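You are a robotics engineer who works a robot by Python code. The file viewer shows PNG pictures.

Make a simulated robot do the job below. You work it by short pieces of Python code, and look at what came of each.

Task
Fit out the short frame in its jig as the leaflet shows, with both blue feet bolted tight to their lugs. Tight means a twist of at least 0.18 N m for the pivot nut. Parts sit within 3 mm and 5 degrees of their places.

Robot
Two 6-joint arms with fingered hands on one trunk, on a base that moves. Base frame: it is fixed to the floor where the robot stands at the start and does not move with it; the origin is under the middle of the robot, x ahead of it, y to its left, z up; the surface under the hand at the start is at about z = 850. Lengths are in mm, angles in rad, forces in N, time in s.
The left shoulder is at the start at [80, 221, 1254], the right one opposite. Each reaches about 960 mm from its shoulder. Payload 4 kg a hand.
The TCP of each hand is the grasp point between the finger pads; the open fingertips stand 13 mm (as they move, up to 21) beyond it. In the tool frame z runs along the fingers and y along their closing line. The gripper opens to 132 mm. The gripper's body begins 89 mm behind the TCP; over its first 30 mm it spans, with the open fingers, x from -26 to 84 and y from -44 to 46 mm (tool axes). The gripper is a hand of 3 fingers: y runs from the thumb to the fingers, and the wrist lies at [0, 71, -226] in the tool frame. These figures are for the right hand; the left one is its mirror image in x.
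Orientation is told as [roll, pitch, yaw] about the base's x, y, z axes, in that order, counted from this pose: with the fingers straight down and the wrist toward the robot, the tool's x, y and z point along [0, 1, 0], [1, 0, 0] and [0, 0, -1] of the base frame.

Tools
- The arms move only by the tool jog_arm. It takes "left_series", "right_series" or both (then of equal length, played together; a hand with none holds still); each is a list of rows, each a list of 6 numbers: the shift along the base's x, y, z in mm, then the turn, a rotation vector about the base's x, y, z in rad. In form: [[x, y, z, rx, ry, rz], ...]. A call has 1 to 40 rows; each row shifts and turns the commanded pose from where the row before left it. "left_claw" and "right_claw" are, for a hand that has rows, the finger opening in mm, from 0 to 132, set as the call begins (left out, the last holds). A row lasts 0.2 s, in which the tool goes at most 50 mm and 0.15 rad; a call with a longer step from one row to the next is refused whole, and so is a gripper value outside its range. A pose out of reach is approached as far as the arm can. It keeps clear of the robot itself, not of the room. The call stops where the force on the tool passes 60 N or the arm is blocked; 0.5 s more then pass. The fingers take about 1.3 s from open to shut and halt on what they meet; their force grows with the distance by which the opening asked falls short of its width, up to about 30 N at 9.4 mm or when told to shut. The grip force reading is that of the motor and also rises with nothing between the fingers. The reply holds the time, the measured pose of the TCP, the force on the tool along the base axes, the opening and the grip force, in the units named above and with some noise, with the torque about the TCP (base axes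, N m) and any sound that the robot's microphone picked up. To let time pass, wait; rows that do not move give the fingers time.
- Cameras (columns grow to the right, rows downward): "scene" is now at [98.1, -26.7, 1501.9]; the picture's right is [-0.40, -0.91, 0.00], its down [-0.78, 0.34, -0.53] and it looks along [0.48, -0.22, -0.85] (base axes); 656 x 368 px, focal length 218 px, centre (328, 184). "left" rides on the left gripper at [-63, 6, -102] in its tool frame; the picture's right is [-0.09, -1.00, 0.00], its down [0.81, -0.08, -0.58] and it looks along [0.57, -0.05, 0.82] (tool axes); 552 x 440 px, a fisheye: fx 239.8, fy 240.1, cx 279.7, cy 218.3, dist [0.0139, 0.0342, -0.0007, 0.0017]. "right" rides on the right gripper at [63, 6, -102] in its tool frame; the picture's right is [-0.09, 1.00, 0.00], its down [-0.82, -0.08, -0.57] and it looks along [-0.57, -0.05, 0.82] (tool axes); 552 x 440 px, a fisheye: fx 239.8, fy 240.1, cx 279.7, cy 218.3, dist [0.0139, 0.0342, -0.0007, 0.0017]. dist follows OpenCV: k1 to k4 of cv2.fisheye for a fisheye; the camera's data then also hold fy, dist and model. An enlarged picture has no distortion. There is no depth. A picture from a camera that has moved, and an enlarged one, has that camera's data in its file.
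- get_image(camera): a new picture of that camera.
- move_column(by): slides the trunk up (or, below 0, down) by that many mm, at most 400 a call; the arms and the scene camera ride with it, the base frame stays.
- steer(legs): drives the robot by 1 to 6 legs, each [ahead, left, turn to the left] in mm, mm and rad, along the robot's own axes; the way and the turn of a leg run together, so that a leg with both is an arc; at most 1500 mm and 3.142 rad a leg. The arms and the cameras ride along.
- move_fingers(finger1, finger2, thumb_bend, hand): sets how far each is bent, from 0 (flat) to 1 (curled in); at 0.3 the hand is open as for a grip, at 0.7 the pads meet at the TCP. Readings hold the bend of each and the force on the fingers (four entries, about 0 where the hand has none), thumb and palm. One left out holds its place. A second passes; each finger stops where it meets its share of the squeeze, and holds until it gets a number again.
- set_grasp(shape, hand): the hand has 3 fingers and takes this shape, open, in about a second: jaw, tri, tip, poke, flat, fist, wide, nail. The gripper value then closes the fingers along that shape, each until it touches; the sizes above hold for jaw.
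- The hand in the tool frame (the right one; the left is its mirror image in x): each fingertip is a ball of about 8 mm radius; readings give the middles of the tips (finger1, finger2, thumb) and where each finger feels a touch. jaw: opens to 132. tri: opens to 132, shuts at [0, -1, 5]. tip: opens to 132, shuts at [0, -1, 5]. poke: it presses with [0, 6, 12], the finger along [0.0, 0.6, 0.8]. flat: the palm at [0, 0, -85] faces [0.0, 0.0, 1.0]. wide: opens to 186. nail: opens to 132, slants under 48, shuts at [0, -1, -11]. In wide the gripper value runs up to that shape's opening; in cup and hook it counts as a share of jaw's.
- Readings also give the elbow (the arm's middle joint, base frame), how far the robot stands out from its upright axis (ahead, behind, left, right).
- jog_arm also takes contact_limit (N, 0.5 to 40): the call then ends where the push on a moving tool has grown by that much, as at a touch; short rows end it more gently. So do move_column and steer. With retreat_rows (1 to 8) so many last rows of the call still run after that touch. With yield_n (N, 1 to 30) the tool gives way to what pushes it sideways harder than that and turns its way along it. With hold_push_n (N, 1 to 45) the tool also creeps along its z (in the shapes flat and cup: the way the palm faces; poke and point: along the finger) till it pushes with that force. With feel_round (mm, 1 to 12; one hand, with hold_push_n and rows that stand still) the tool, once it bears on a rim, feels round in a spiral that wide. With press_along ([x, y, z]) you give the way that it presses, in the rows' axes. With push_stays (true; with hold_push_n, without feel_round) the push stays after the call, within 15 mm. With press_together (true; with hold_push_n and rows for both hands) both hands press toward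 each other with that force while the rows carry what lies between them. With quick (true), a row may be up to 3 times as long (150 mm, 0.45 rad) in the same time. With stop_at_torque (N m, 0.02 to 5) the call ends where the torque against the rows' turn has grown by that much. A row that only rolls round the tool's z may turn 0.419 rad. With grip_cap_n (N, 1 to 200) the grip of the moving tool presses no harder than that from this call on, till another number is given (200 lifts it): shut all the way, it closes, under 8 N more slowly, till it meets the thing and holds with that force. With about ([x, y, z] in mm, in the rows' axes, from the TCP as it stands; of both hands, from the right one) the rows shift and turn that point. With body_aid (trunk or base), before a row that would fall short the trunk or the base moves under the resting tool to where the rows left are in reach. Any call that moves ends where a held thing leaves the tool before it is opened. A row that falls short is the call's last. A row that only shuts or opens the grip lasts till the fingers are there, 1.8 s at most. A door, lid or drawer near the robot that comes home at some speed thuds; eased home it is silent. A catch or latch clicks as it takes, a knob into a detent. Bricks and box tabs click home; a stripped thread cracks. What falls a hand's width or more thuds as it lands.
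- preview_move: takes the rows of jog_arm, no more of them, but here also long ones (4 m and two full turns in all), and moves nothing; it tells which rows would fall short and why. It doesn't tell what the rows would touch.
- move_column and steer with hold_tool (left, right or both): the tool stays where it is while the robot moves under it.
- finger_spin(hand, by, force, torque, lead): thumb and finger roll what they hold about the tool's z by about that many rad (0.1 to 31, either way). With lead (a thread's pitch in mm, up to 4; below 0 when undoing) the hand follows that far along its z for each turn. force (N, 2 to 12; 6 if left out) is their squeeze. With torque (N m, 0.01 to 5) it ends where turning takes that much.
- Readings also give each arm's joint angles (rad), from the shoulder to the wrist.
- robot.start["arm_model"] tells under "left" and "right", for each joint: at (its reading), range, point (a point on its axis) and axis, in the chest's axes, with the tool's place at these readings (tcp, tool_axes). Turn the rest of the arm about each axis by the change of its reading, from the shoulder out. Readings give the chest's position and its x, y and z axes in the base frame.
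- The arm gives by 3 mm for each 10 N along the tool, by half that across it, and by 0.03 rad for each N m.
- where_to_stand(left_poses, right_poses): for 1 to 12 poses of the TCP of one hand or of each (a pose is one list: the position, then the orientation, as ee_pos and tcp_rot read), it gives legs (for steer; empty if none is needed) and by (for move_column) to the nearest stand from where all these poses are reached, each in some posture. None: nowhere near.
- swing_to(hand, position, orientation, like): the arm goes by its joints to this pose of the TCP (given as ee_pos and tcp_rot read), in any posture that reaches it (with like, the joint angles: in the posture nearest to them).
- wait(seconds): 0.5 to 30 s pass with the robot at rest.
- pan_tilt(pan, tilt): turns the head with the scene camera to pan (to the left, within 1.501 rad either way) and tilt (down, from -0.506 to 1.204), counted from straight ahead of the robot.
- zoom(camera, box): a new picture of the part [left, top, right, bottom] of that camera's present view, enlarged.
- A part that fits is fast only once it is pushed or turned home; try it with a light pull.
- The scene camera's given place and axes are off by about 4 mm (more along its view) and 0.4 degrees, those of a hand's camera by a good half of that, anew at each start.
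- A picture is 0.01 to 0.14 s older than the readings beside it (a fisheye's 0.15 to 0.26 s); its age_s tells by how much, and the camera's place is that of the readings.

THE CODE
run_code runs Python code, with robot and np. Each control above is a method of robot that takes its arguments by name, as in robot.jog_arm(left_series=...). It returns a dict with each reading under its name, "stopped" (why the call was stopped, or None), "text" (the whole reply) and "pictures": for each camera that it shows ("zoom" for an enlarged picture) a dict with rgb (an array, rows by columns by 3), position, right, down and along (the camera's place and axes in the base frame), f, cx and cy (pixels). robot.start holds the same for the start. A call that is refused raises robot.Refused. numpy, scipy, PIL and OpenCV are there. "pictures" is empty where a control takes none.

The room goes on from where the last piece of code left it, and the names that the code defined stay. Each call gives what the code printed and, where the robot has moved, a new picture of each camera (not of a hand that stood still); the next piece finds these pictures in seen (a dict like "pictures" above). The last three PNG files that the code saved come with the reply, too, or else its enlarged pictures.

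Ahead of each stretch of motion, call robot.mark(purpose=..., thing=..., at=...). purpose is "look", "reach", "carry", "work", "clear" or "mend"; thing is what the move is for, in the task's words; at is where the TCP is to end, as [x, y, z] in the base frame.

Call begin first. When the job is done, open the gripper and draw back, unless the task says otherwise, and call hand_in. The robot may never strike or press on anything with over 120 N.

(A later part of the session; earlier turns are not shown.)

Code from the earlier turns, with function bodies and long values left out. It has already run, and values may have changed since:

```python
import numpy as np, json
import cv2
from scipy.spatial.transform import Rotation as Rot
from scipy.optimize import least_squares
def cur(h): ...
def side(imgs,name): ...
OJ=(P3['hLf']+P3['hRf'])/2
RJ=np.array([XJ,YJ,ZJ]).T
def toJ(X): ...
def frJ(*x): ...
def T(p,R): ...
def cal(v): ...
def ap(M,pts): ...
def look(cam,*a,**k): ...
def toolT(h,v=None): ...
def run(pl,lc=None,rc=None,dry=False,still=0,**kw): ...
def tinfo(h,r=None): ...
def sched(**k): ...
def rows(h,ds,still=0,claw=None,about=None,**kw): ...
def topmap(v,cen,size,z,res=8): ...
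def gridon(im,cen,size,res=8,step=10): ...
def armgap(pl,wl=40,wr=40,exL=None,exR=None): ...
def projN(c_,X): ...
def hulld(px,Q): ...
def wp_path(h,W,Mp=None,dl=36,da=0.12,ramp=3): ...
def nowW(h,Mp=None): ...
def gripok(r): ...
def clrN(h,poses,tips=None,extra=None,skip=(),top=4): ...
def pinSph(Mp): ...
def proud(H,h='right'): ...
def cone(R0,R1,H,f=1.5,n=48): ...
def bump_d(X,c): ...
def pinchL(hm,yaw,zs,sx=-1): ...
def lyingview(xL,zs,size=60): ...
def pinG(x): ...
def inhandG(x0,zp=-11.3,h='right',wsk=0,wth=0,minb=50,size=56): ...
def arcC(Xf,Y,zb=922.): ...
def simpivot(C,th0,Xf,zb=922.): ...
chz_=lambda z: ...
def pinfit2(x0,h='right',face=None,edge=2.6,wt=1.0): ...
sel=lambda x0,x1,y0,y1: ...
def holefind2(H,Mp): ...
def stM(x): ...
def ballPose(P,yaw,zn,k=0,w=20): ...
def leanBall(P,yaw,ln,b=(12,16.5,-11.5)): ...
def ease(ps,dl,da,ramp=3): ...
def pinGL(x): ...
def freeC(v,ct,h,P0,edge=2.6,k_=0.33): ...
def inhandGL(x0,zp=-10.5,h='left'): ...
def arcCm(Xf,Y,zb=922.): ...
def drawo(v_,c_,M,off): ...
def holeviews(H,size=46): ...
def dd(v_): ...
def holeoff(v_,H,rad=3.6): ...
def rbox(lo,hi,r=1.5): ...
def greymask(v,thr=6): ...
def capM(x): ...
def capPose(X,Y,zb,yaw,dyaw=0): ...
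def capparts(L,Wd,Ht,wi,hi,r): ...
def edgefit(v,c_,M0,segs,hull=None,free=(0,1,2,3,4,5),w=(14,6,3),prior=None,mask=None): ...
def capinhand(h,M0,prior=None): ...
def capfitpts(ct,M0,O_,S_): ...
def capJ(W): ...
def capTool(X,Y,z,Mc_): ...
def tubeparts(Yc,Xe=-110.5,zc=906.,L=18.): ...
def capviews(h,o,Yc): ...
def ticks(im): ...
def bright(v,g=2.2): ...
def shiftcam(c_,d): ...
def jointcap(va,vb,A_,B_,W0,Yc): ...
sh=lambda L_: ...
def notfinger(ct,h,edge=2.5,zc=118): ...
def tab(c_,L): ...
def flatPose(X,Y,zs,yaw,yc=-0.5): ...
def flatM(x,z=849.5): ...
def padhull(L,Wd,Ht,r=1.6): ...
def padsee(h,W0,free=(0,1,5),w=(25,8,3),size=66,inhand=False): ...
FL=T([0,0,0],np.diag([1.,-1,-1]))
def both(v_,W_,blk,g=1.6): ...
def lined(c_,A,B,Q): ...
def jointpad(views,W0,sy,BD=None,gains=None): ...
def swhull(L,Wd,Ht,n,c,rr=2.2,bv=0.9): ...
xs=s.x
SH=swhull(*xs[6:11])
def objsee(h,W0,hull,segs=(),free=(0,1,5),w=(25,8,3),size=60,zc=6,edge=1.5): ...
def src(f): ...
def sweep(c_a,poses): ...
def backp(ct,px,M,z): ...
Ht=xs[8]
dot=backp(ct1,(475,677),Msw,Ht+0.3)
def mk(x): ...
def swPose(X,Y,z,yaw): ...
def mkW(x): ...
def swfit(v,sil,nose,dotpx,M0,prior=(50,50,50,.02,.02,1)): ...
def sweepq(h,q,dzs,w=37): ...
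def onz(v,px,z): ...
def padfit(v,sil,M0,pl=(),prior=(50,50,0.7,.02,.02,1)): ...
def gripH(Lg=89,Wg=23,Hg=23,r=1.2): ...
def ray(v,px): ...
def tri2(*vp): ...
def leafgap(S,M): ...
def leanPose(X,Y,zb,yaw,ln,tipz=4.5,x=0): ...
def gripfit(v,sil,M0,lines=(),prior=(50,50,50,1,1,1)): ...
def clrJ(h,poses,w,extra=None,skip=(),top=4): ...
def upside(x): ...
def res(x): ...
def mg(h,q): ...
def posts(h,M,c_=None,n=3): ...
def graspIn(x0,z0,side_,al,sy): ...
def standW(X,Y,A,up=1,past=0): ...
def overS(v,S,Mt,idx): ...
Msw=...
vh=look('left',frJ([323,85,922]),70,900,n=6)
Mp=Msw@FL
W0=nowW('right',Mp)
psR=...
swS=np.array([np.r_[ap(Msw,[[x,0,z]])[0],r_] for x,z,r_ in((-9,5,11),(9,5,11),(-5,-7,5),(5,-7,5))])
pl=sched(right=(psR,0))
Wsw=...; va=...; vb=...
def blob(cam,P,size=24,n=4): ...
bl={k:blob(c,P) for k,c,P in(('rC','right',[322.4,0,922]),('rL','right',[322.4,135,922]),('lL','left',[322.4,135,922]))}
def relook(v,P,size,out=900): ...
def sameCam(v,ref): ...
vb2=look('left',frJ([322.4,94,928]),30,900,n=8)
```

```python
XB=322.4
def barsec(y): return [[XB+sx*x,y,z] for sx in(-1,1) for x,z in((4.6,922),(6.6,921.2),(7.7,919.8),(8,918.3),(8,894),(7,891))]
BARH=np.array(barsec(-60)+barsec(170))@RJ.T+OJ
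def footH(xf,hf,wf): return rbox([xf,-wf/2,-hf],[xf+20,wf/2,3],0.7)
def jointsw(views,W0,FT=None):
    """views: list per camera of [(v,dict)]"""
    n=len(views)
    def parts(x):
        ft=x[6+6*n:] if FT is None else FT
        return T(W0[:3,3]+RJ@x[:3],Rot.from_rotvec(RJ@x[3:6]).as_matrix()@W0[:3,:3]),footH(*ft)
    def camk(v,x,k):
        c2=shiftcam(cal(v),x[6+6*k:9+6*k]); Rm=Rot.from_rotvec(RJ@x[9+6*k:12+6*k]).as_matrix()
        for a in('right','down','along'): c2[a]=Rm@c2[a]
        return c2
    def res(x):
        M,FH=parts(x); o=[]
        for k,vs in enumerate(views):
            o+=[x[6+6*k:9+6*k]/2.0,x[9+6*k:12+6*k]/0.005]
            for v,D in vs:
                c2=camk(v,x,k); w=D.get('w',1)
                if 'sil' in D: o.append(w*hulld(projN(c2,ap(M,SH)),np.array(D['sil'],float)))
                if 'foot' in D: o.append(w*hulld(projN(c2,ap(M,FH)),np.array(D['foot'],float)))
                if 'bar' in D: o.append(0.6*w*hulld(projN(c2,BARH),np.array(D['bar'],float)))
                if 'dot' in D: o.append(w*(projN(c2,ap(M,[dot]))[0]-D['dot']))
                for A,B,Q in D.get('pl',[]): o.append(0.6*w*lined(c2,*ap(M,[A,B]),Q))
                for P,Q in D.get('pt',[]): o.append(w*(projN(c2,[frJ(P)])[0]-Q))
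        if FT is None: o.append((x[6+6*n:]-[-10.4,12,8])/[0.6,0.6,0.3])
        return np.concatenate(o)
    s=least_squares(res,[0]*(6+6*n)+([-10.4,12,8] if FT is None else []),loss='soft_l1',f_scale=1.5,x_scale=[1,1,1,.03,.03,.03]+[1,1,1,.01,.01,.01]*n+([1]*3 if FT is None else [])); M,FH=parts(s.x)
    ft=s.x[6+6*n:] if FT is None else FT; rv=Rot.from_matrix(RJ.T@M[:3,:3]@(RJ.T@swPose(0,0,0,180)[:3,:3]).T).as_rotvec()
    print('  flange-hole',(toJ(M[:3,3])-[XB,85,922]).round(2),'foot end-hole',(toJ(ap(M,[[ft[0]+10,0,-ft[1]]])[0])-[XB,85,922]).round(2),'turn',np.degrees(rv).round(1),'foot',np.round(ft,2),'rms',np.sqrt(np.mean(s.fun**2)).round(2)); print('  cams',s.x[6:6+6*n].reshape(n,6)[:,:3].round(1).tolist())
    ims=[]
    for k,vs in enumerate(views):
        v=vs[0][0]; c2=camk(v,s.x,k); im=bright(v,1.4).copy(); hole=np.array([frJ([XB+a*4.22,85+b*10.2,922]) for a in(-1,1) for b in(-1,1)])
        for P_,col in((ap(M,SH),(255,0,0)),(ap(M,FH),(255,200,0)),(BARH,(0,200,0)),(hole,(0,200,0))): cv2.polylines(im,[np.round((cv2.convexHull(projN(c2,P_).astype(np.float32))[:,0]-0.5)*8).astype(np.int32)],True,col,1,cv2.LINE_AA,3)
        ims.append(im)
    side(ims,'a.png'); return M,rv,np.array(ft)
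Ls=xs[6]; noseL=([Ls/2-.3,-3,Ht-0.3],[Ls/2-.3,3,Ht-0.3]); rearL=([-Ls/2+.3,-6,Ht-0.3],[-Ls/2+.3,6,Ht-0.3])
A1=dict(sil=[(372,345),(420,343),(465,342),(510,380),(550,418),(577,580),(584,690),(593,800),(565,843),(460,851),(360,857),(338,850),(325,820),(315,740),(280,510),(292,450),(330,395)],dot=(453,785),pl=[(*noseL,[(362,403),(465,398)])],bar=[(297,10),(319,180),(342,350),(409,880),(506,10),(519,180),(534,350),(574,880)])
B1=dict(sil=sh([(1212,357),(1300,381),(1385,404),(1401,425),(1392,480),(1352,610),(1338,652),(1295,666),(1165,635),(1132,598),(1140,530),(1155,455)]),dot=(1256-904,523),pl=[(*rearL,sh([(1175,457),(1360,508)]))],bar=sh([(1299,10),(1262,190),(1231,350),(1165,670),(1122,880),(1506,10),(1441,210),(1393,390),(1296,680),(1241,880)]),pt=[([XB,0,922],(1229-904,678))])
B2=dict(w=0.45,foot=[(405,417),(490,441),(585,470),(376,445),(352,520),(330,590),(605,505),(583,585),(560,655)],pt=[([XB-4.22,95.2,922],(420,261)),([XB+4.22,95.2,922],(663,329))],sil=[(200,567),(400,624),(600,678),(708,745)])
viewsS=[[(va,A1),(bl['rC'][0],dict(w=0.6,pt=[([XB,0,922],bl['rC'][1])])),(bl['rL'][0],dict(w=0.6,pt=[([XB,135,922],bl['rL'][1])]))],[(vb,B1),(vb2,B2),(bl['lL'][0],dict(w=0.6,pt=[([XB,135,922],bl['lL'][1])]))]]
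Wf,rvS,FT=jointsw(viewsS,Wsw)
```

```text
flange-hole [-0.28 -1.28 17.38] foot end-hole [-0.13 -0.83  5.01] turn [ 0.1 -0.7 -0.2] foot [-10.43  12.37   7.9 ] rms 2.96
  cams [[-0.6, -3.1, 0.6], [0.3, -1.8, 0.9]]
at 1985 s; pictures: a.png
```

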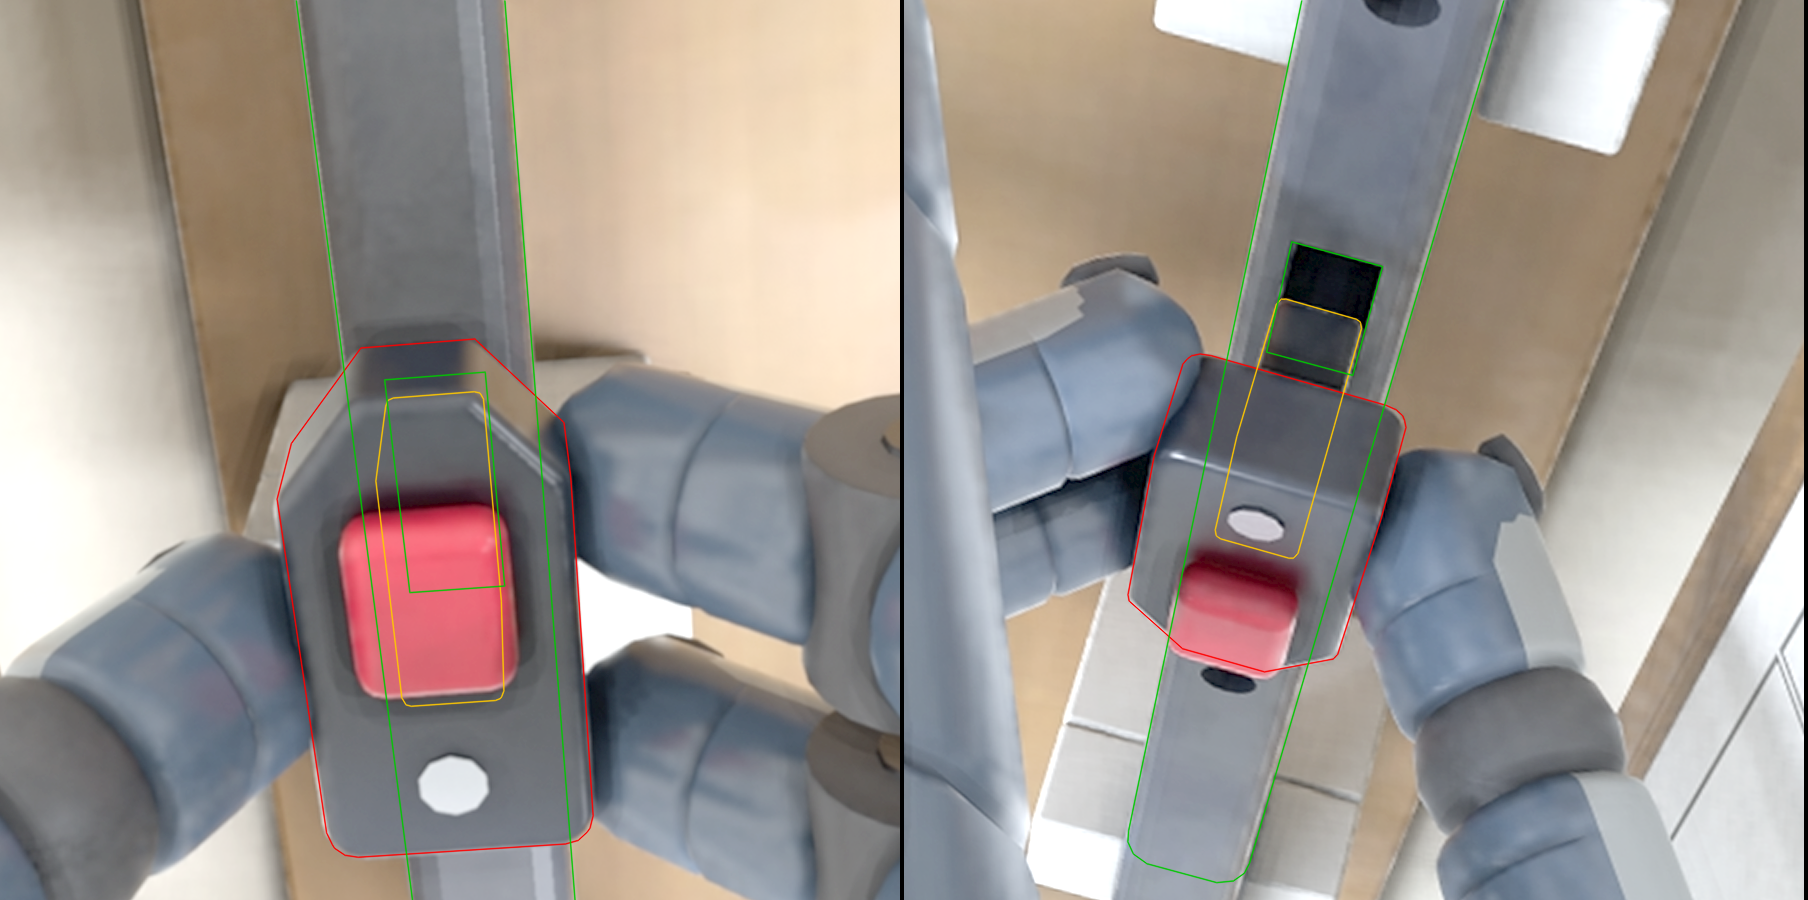

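```python
def onY(v,px,Y):
    o,d=ray(v,px); oj=toJ(o); dj=RJ.T@d; return (oj+dj*(Y-oj[1])/dj[1]).round(1)
vt=look('left',frJ([355,88,975]),120,900,n=5); im=ticks(bright(vt,1.0)); c_=cal(vt)
for P0,P1 in(([364.4,60,945.4],[364.4,120,945.4]),([364.4,88,945.4],[364.4+36,88,1005.4]),([364.3,88,924],[364.3,88,939])):
    q=projN(c_,[frJ(P0),frJ(P1)]); cv2.line(im,tuple(q[0].round().astype(int).tolist()),tuple(q[1].round().astype(int).tolist()),(255,0,0),1)
for dz in(17,):
    q=projN(c_,[frJ([364.3,88,924+dz]),frJ([364.4,88,945.4+dz]),frJ([364.4+36,88,1005.4+dz])]); cv2.polylines(im,[q.round().astype(np.int32)],False,(0,160,0),1)
side([im],'a.png'); print([onY(vb,(x-904,y),88) for x,y in((1545,510),(1585,660),(1622,740),(1650,800),(1690,890))])
```

```text
[array([346.6,  88. , 936.6]), array([353.1,  88. , 950. ]), array([357.8,  88. , 956.5]), array([361.3,  88. , 961.3]), array([366.2,  88. , 968.5])]
at 1985 s; pictures: a.png
```

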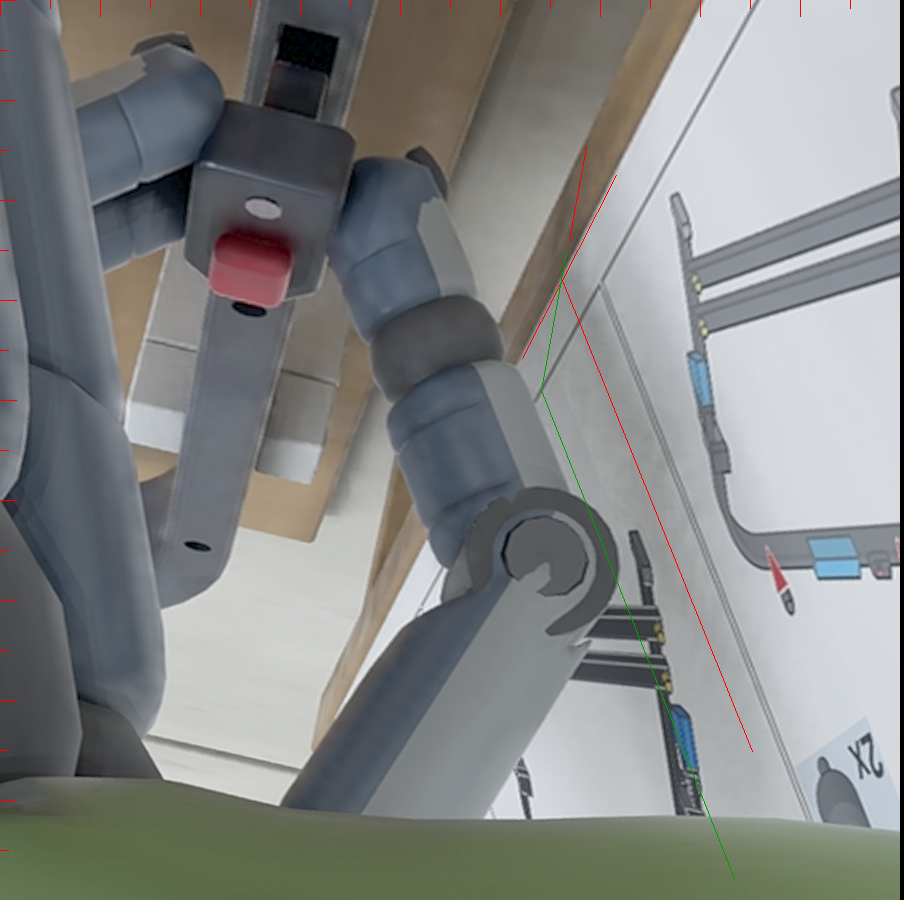

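```python
def lg(P,dz=0):
    X,z=P[0],P[2]-dz; return round(float((364.4+0.6*(z-945.4)-X)*0.857 if z>935 else 364.3-X),1)
for nm,Y,pts in(('PIP near face',99,[(543,555),(618,560),(605,515),(575,493),(612,600)]),('mid phalanx',88,[(520,370),(545,420),(572,485)]),('DIP',88,[(502,340),(495,315)])):
    Ps=[onY(vt,p,Y) for p in pts]; print(nm,[(P[[0,2]].tolist(),lg(P),lg(P,17.4)) for P in Ps])
# the leaflet's plane again, from the right camera and the left one
wl=look('left',frJ([385,100,980]),90,900,n=4); wr=look('right',frJ([385,100,980]),130,900,n=4); side([ticks(bright(wl,0.9)),ticks(bright(wr,0.9))],'a.png')
```

```text
PIP near face [([367.0, 989.6], 20.5, 11.6), ([376.7, 988.0], 11.4, 2.4), ([374.0, 982.3], 10.7, 1.8), ([369.7, 980.3], 13.4, 4.5), ([376.8, 993.4], 14.1, 5.1)]
mid phalanx [([361.0, 960.2], 10.5, 1.6), ([365.7, 966.6], 9.8, 0.8), ([370.9, 974.9], 9.6, 0.7)]
DIP [([357.8, 956.5], 11.4, 2.4), ([356.2, 953.1], 11.0, 2.0)]
at 1985 s; pictures: a.png
```

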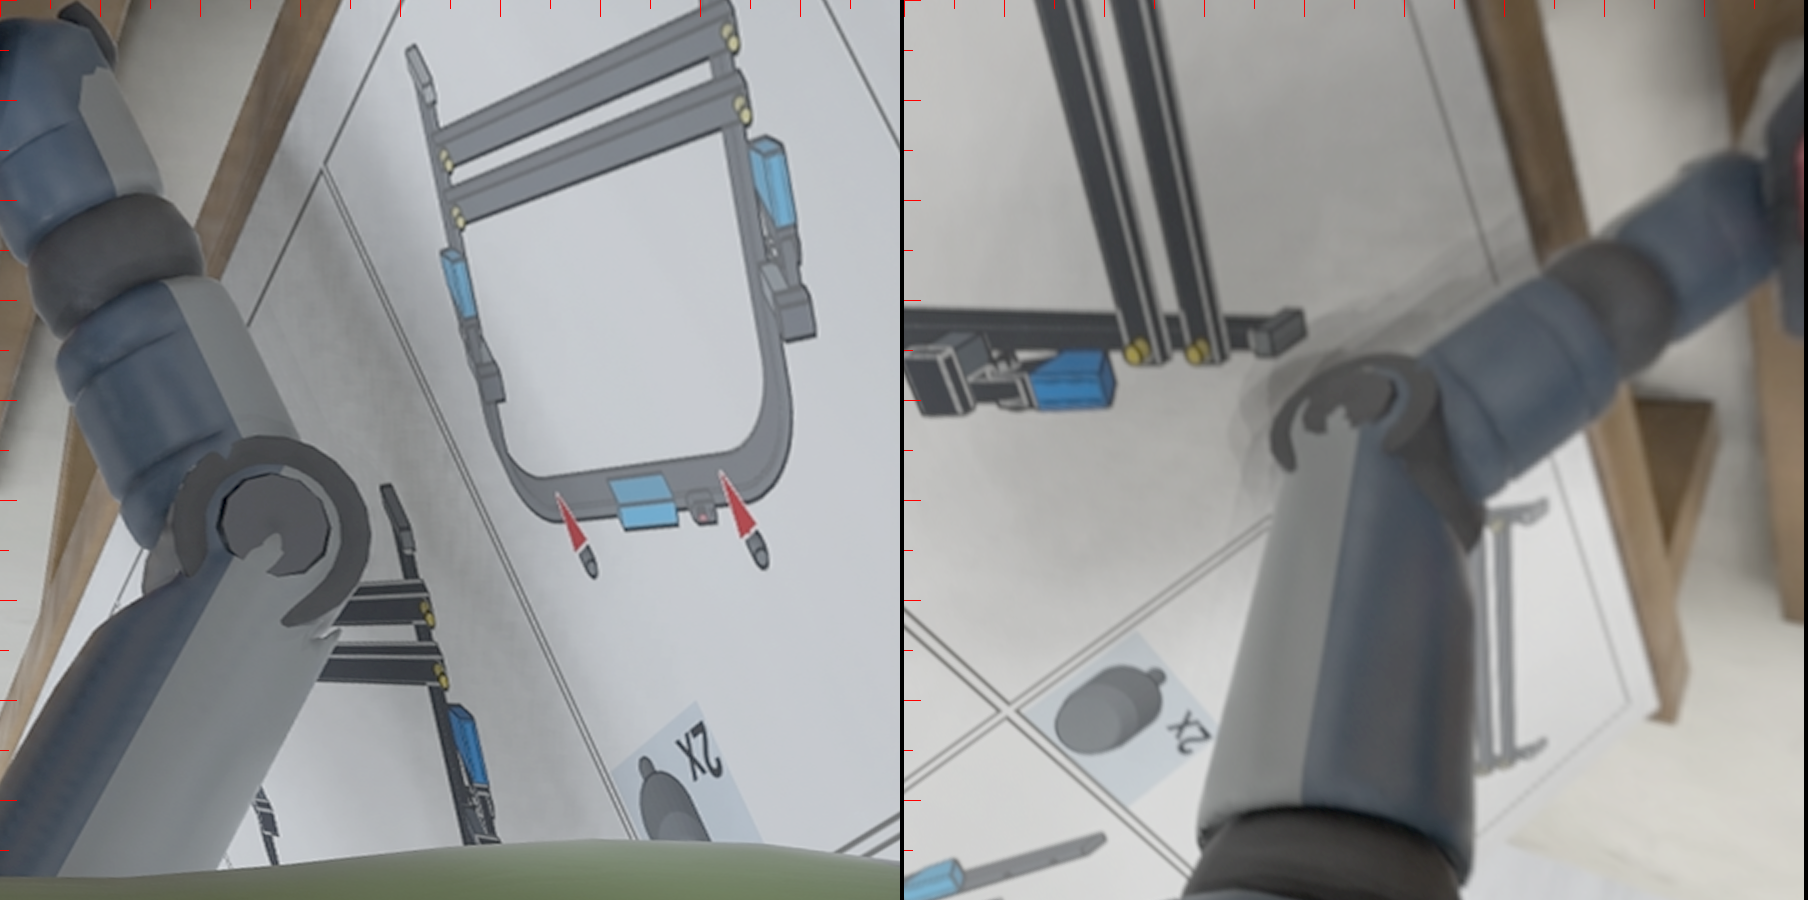

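```python
r=rows('right',[(0.05,0.2,-1.5),(0.05,0.2,-2.0)],still=3); tinfo('right',r)
va=look('right',frJ([322.4,78,931]),70,900,n=6); vb2=look('left',frJ([322.4,94,927]),30,900,n=8); Mt=toolT('right',va); Wsw=Mt@Msw; print(toJ(Wsw[:3,3]))
bl={k:blob(c,P) for k,c,P in(('rC','right',[322.4,1,922]),('rL','right',[322.4,136,922]),('lL','left',[322.4,136,922]))}; print([(k,onz(v,p,922).tolist()) for k,(v,p,im) in bl.items()])
side([ticks(bright(va,1.5)),ticks(bright(vb2,1.8))],'a.png'); side([b[2] for b in bl.values()],'b.png')
```

```text
t=1986.4 stop=None
 right J[322.2, 88.6, 944.0] F(J)[-0.0, 0.2, -0.5] T(J)[-0.01, 0.01, 0.0] w 14.9 gf 11.4 q [-0.74, 0.75, 0.96, -0.18, -1.0, -2.9]
  >> stops so far: 1
  tipsJ [[306.5, 76.1, 937.7], [307.6, 100.2, 938.9], [339.1, 88.0, 940.2]] TCP [322.2  88.4 944.1]
   ['right_touch: [[10.9, 9.5, 5.7], [-12.1, 9.1, 6.7], [-0.4, -11.0, 4.3]]'] tips [[12.2, 15.8, 6.1], [-11.8, 14.8, 4.6], [0.3, -16.8, 4.3]] F [5.8, 5.8, 0.0, 0.1, 11.6, 0.1]
[323.3   86.15 934.84]
[('rC', [323.2, 1.1, 922.0]), ('rL', [322.9, 136.8, 922.0]), ('lL', [322.2, 136.5, 922.0])]
at 1986 s; pictures: scene, right, a.png, b.png
```

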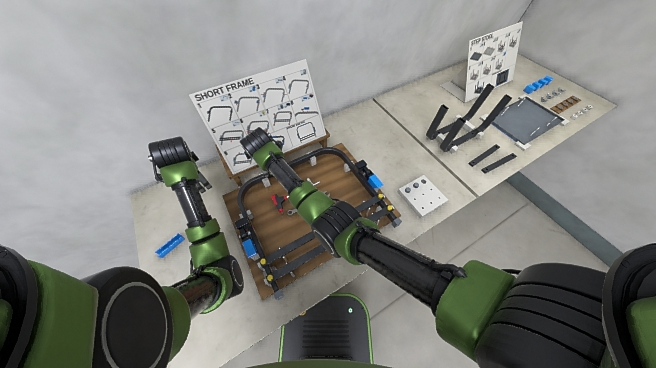

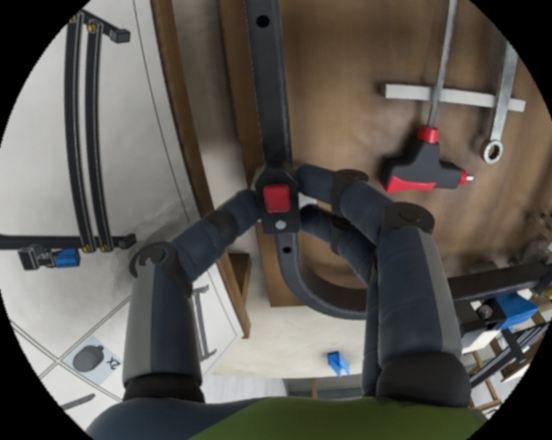

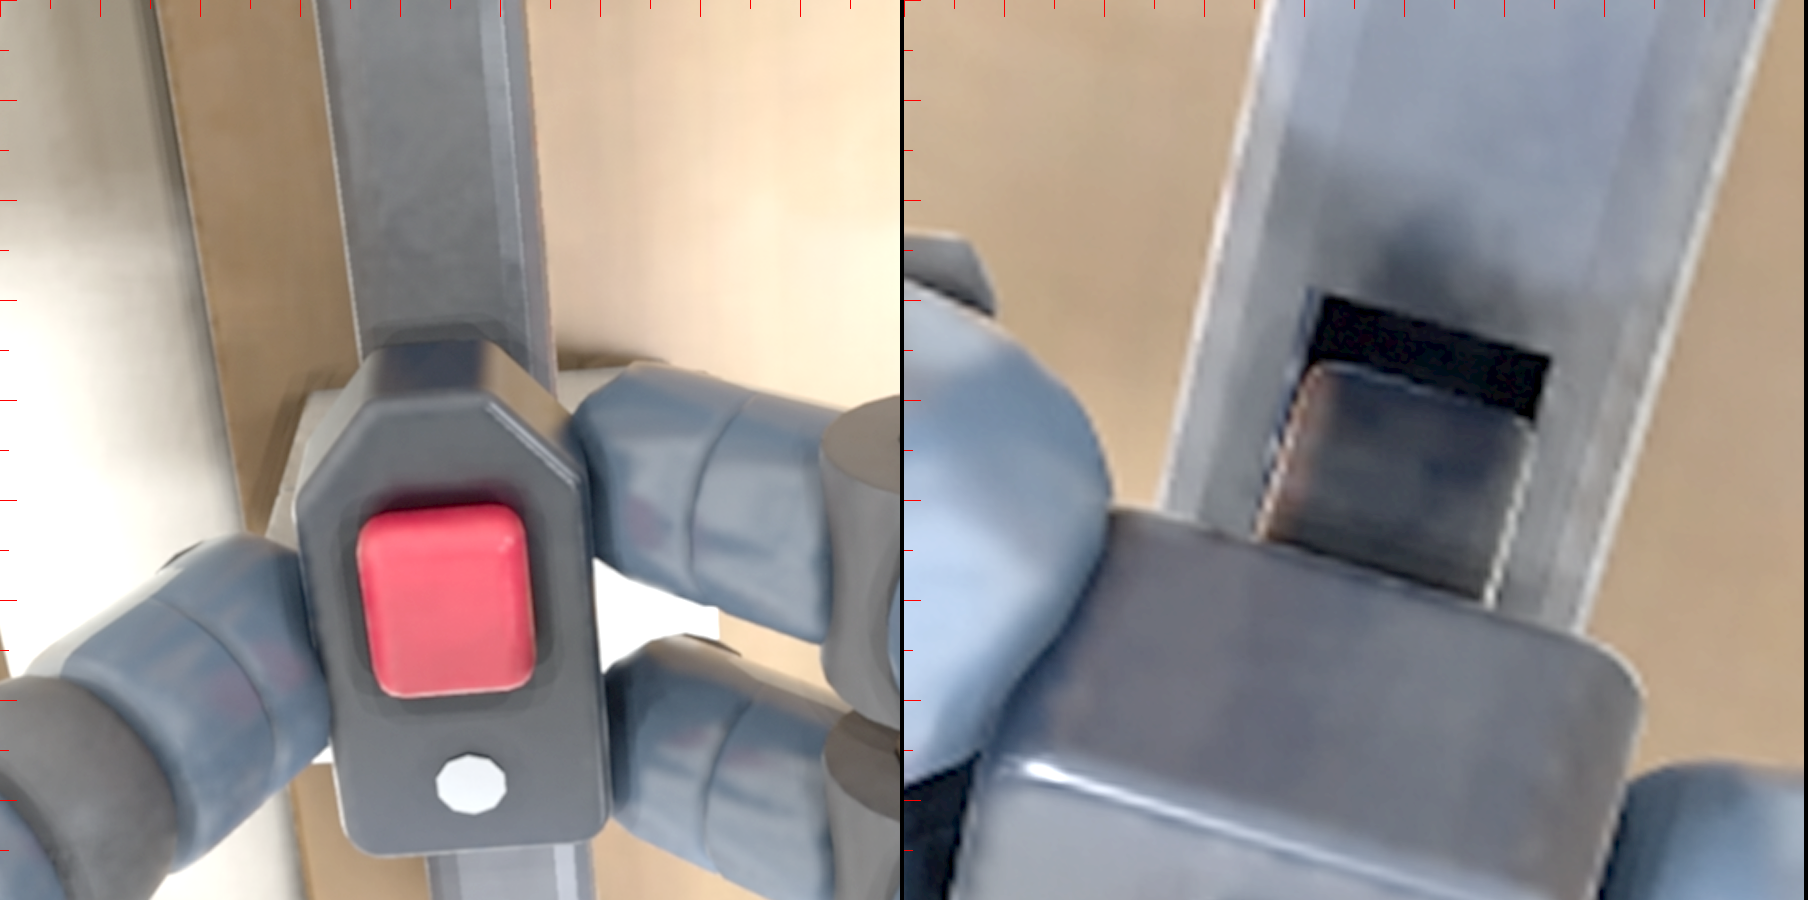

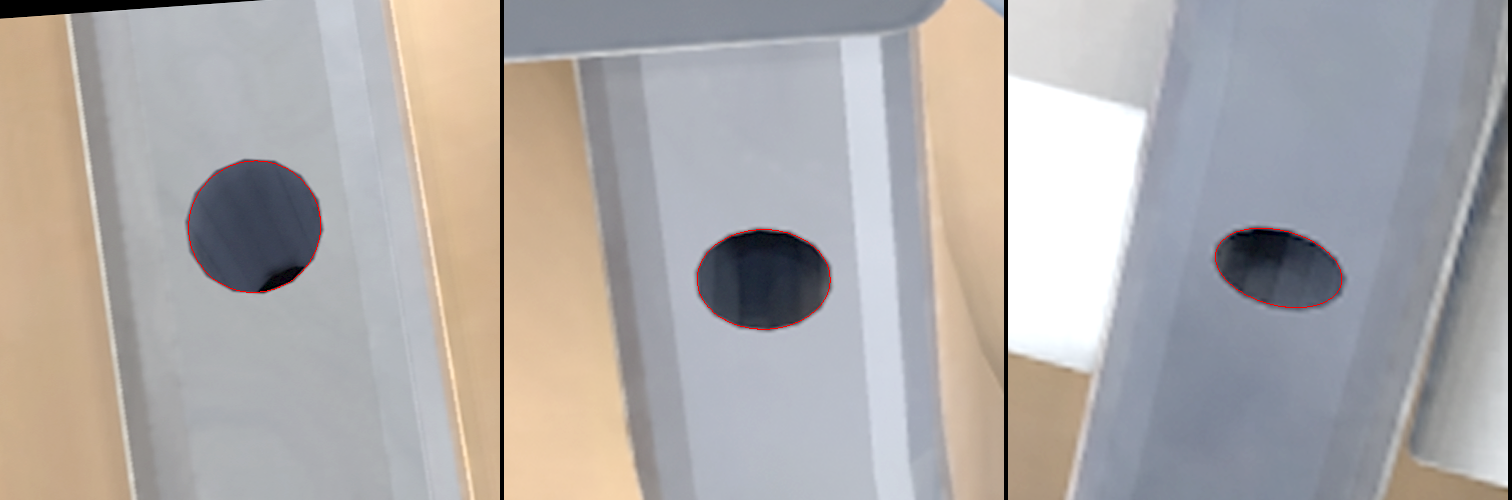

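```python
robot.mark(purpose="work", thing="switch", at=frJ([322.2,89,930.5]).round(1).tolist())
r=rows('right',[(-0.1,0.65,-0.3),(0,0,-0.7)]+[(0,0,-1.0)]*6,contact_limit=3,still=1); tinfo('right',r); print([l for l in r['text'].split('\n') if 'heard' in l])
vb2=look('left',frJ([326,94,929]),45,900,n=6); va=look('right',frJ([322.4,78,927]),70,900,n=4); print(toJ((toolT('right',va)@Msw)[:3,3]))
side([ticks(bright(va,1.5)),ticks(bright(vb2,1.6))],'a.png')
```

```text
t=1988.4 stop=None
 right J[321.5, 89.5, 936.7] F(J)[-1.6, -0.2, -0.3] T(J)[-0.01, 0.02, -0.03] w 14.9 gf 10.9 q [-0.74, 0.75, 0.93, -0.18, -0.98, -2.89]
  >> stops so far: 1
  tipsJ [[305.9, 76.9, 931.0], [307.2, 101.1, 930.5], [338.5, 88.7, 933.4]] TCP [321.6  89.1 937.3]
   ['right_touch: [[11.8, 8.8, 6.0], [-12.2, 9.0, 5.9], [0.0, -11.4, 4.3]]'] tips [[12.2, 15.8, 6.1], [-12.0, 14.6, 6.3], [0.3, -16.8, 4.3]] F [6.4, 6.4, 0.0, 0.0, 11.5, 0.0]
[]
[322.64  86.88 928.07]
at 1988 s; pictures: scene, right, a.png
```

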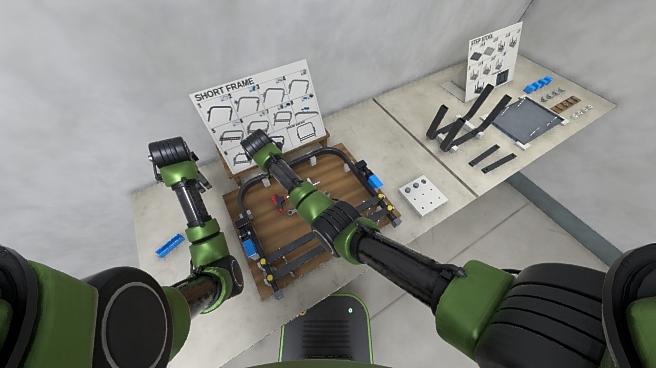

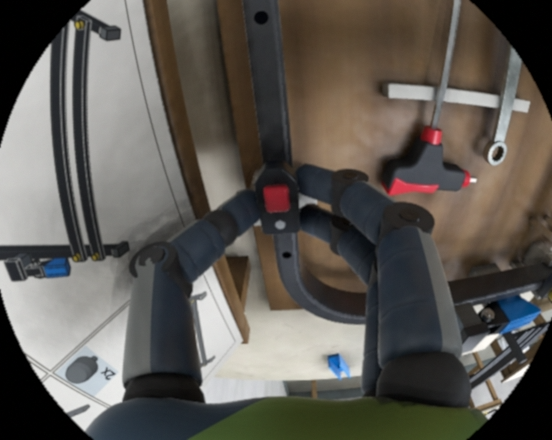

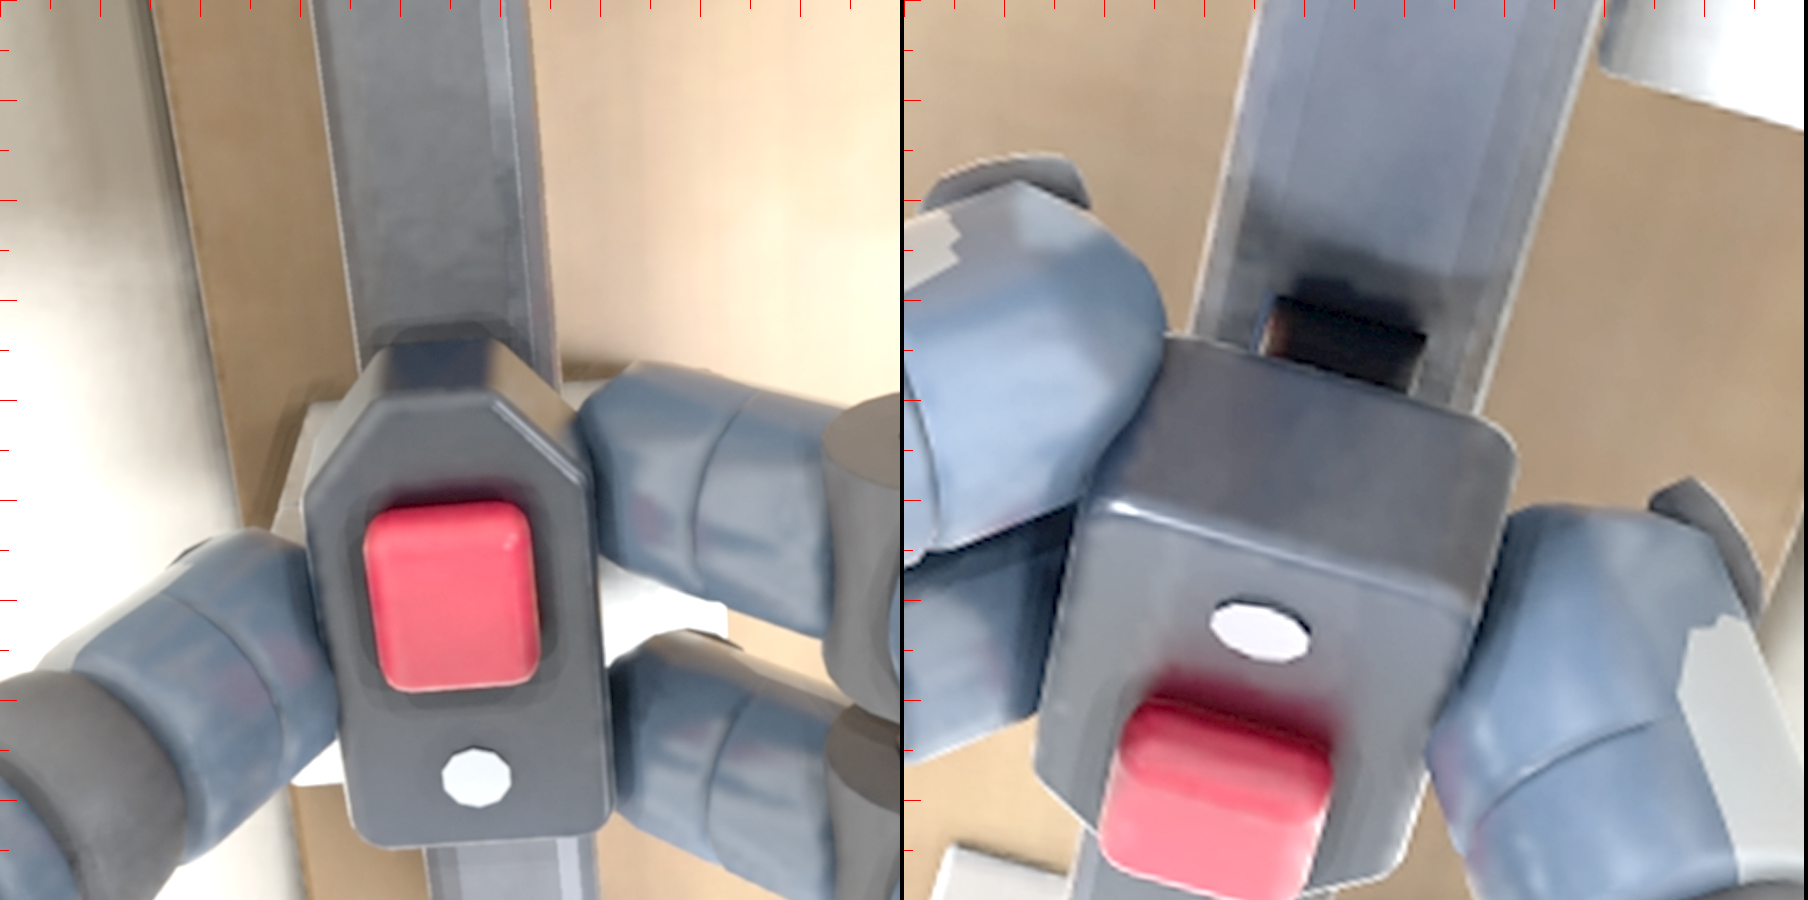

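```python
r=rows('right',[(-0.2,0,-1.2)]+[(0,0,-1.2)]*8,contact_limit=4); tinfo('right',r); print([l for l in r['text'].split('\n') if 'heard' in l or 'leant' in l])
vb2=look('left',frJ([326,94,927]),45,900,n=6); vt=look('left',frJ([355,88,960]),120,900,n=4); print(toJ((toolT('right')@Msw)[:3,3]))
side([ticks(bright(vb2,1.6)),ticks(bright(vt,1.0))],'a.png')
```

```text
t=1990.7 stop=stopped in row 9 (right hand): the force on the tool changed by as much as was asked; the commanded pose now lies on the row's line, as far along as the tool got
 right J[321.0, 89.9, 930.5] F(J)[-2.0, 0.0, 0.7] T(J)[0.03, 0.01, 0.03] w 14.9 gf 10.5 q [-0.74, 0.75, 0.91, -0.18, -0.96, -2.89]
  >> heard: snap | stops so far: 1 | stopped in row 9 (right hand): the force on the tool changed by as much as was asked; the commanded pose now lies on the row's line, as far along as the tool got
  tipsJ [[305.7, 77.2, 924.2], [307.0, 101.4, 923.6], [338.3, 89.1, 926.5]] TCP [321.4  89.5 930.5]
   ['right_touch: [[11.3, 8.8, 5.9], [-11.8, 8.8, 6.0], [0.1, -11.5, 4.5]]'] tips [[12.2, 15.8, 6.1], [-12.0, 14.6, 6.3], [0.3, -16.8, 4.3]] F [6.4, 6.6, 0.0, 0.0, 11.6, 0.1]
['heard: snap']
[322.46  87.2  921.23]
at 1991 s; pictures: scene, right, a.png
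```

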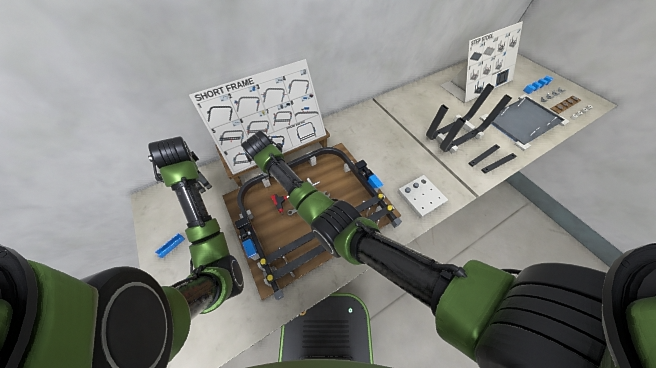

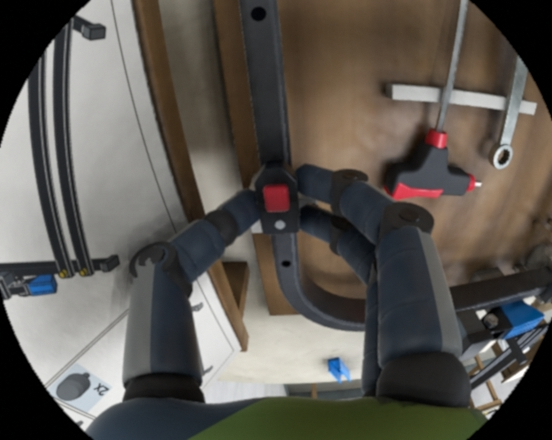

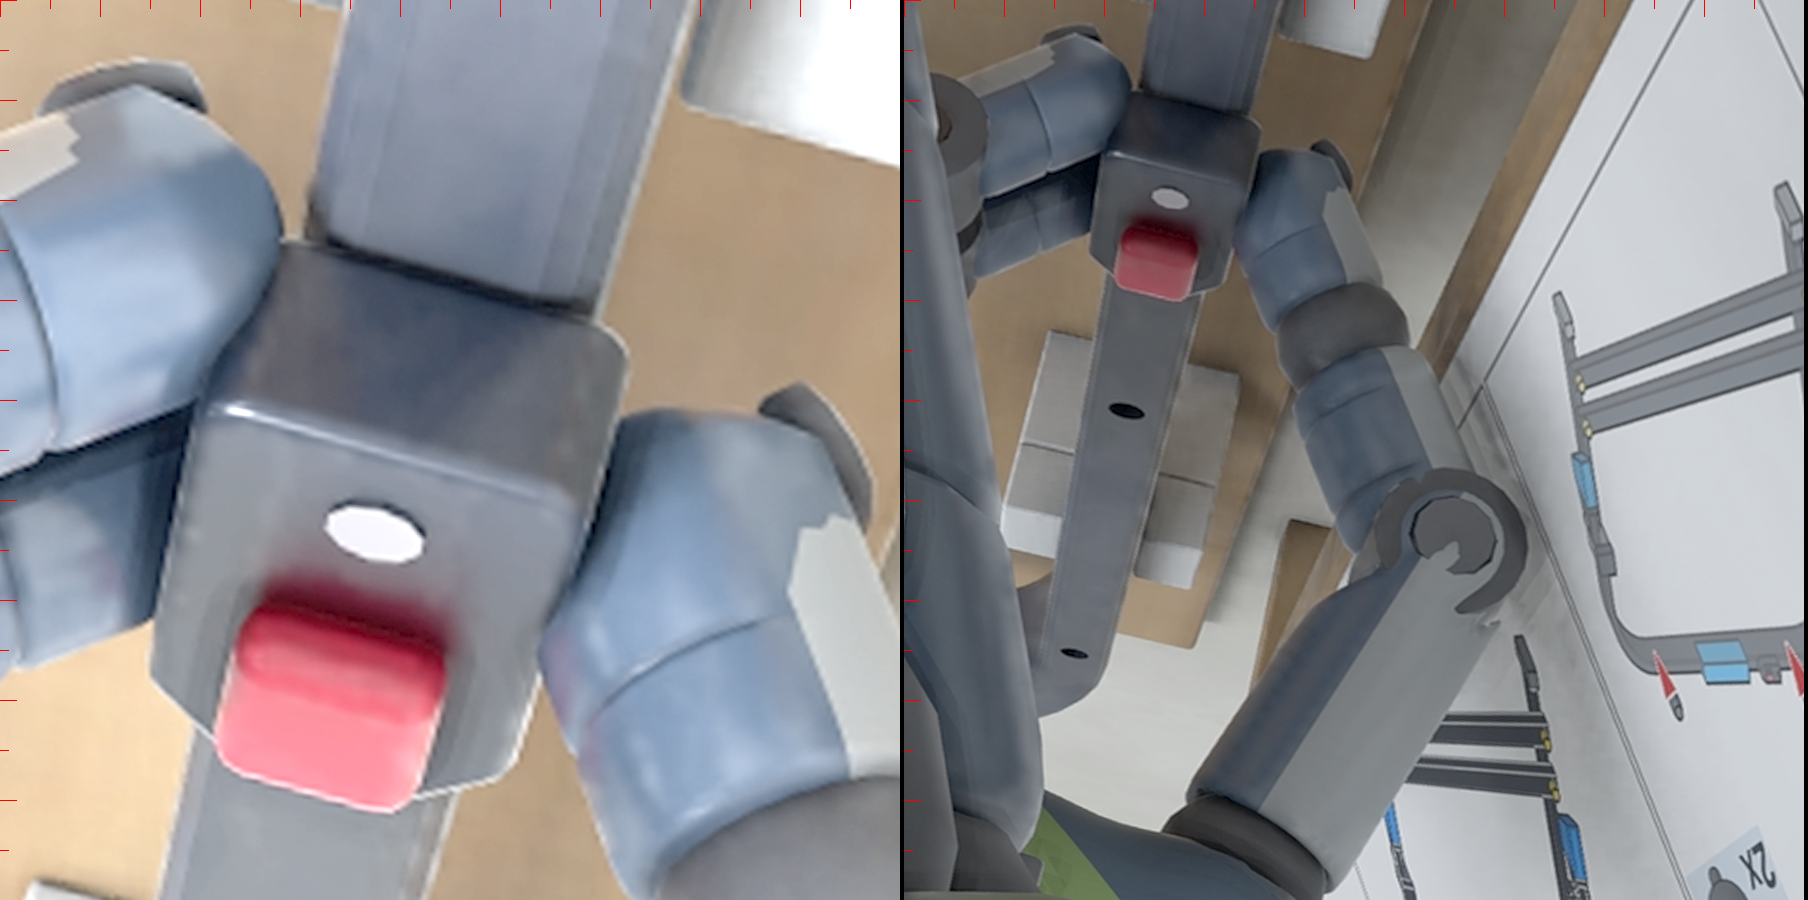

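```python
r=rows('right',[(0,0,0.7)]*5,contact_limit=2.5); tinfo('right',r)
vb3=look('left',frJ([326,94,927]),45,900,n=6); side([ticks(bright(vb2,1.6)),ticks(bright(vb3,1.6))],'a.png')
vbp=look('scene',frJ([-15,-396,880]),110,900,n=6); side([ticks(bright(vbp,1.0)),gridon(topmap(vbp,(-15,-396),90,889,10),(-15,-396),90,10,10)],'b.png')
```

```text
t=1992.1 stop=stopped in row 4 (right hand): the force on the tool changed by as much as was asked; the commanded pose now lies on the row's line, as far along as the tool got
 right J[320.9, 89.9, 930.7] F(J)[-1.0, 0.6, -0.5] T(J)[0.02, 0.05, 0.02] w 14.2 gf 10.6 q [-0.74, 0.75, 0.91, -0.18, -0.96, -2.89]
  >> stops so far: 1 | stopped in row 4 (right hand): the force on the tool changed by as much as was asked; the commanded pose now lies on the row's line, as far along as the tool got
  tipsJ [[305.6, 77.2, 924.4], [306.9, 101.4, 923.8], [338.2, 89.0, 926.7]] TCP [321.3  89.4 930.7]
   ['right_touch: [[10.9, 8.7, 6.2], [-12.1, 8.9, 6.0], [-0.1, -10.9, 4.3]]'] tips [[12.2, 15.8, 6.1], [-12.0, 14.6, 6.3], [0.3, -16.8, 4.3]] F [6.3, 6.3, 0.0, 0.0, 11.3, 0.1]
at 1992 s; pictures: scene, a.png, b.png
```

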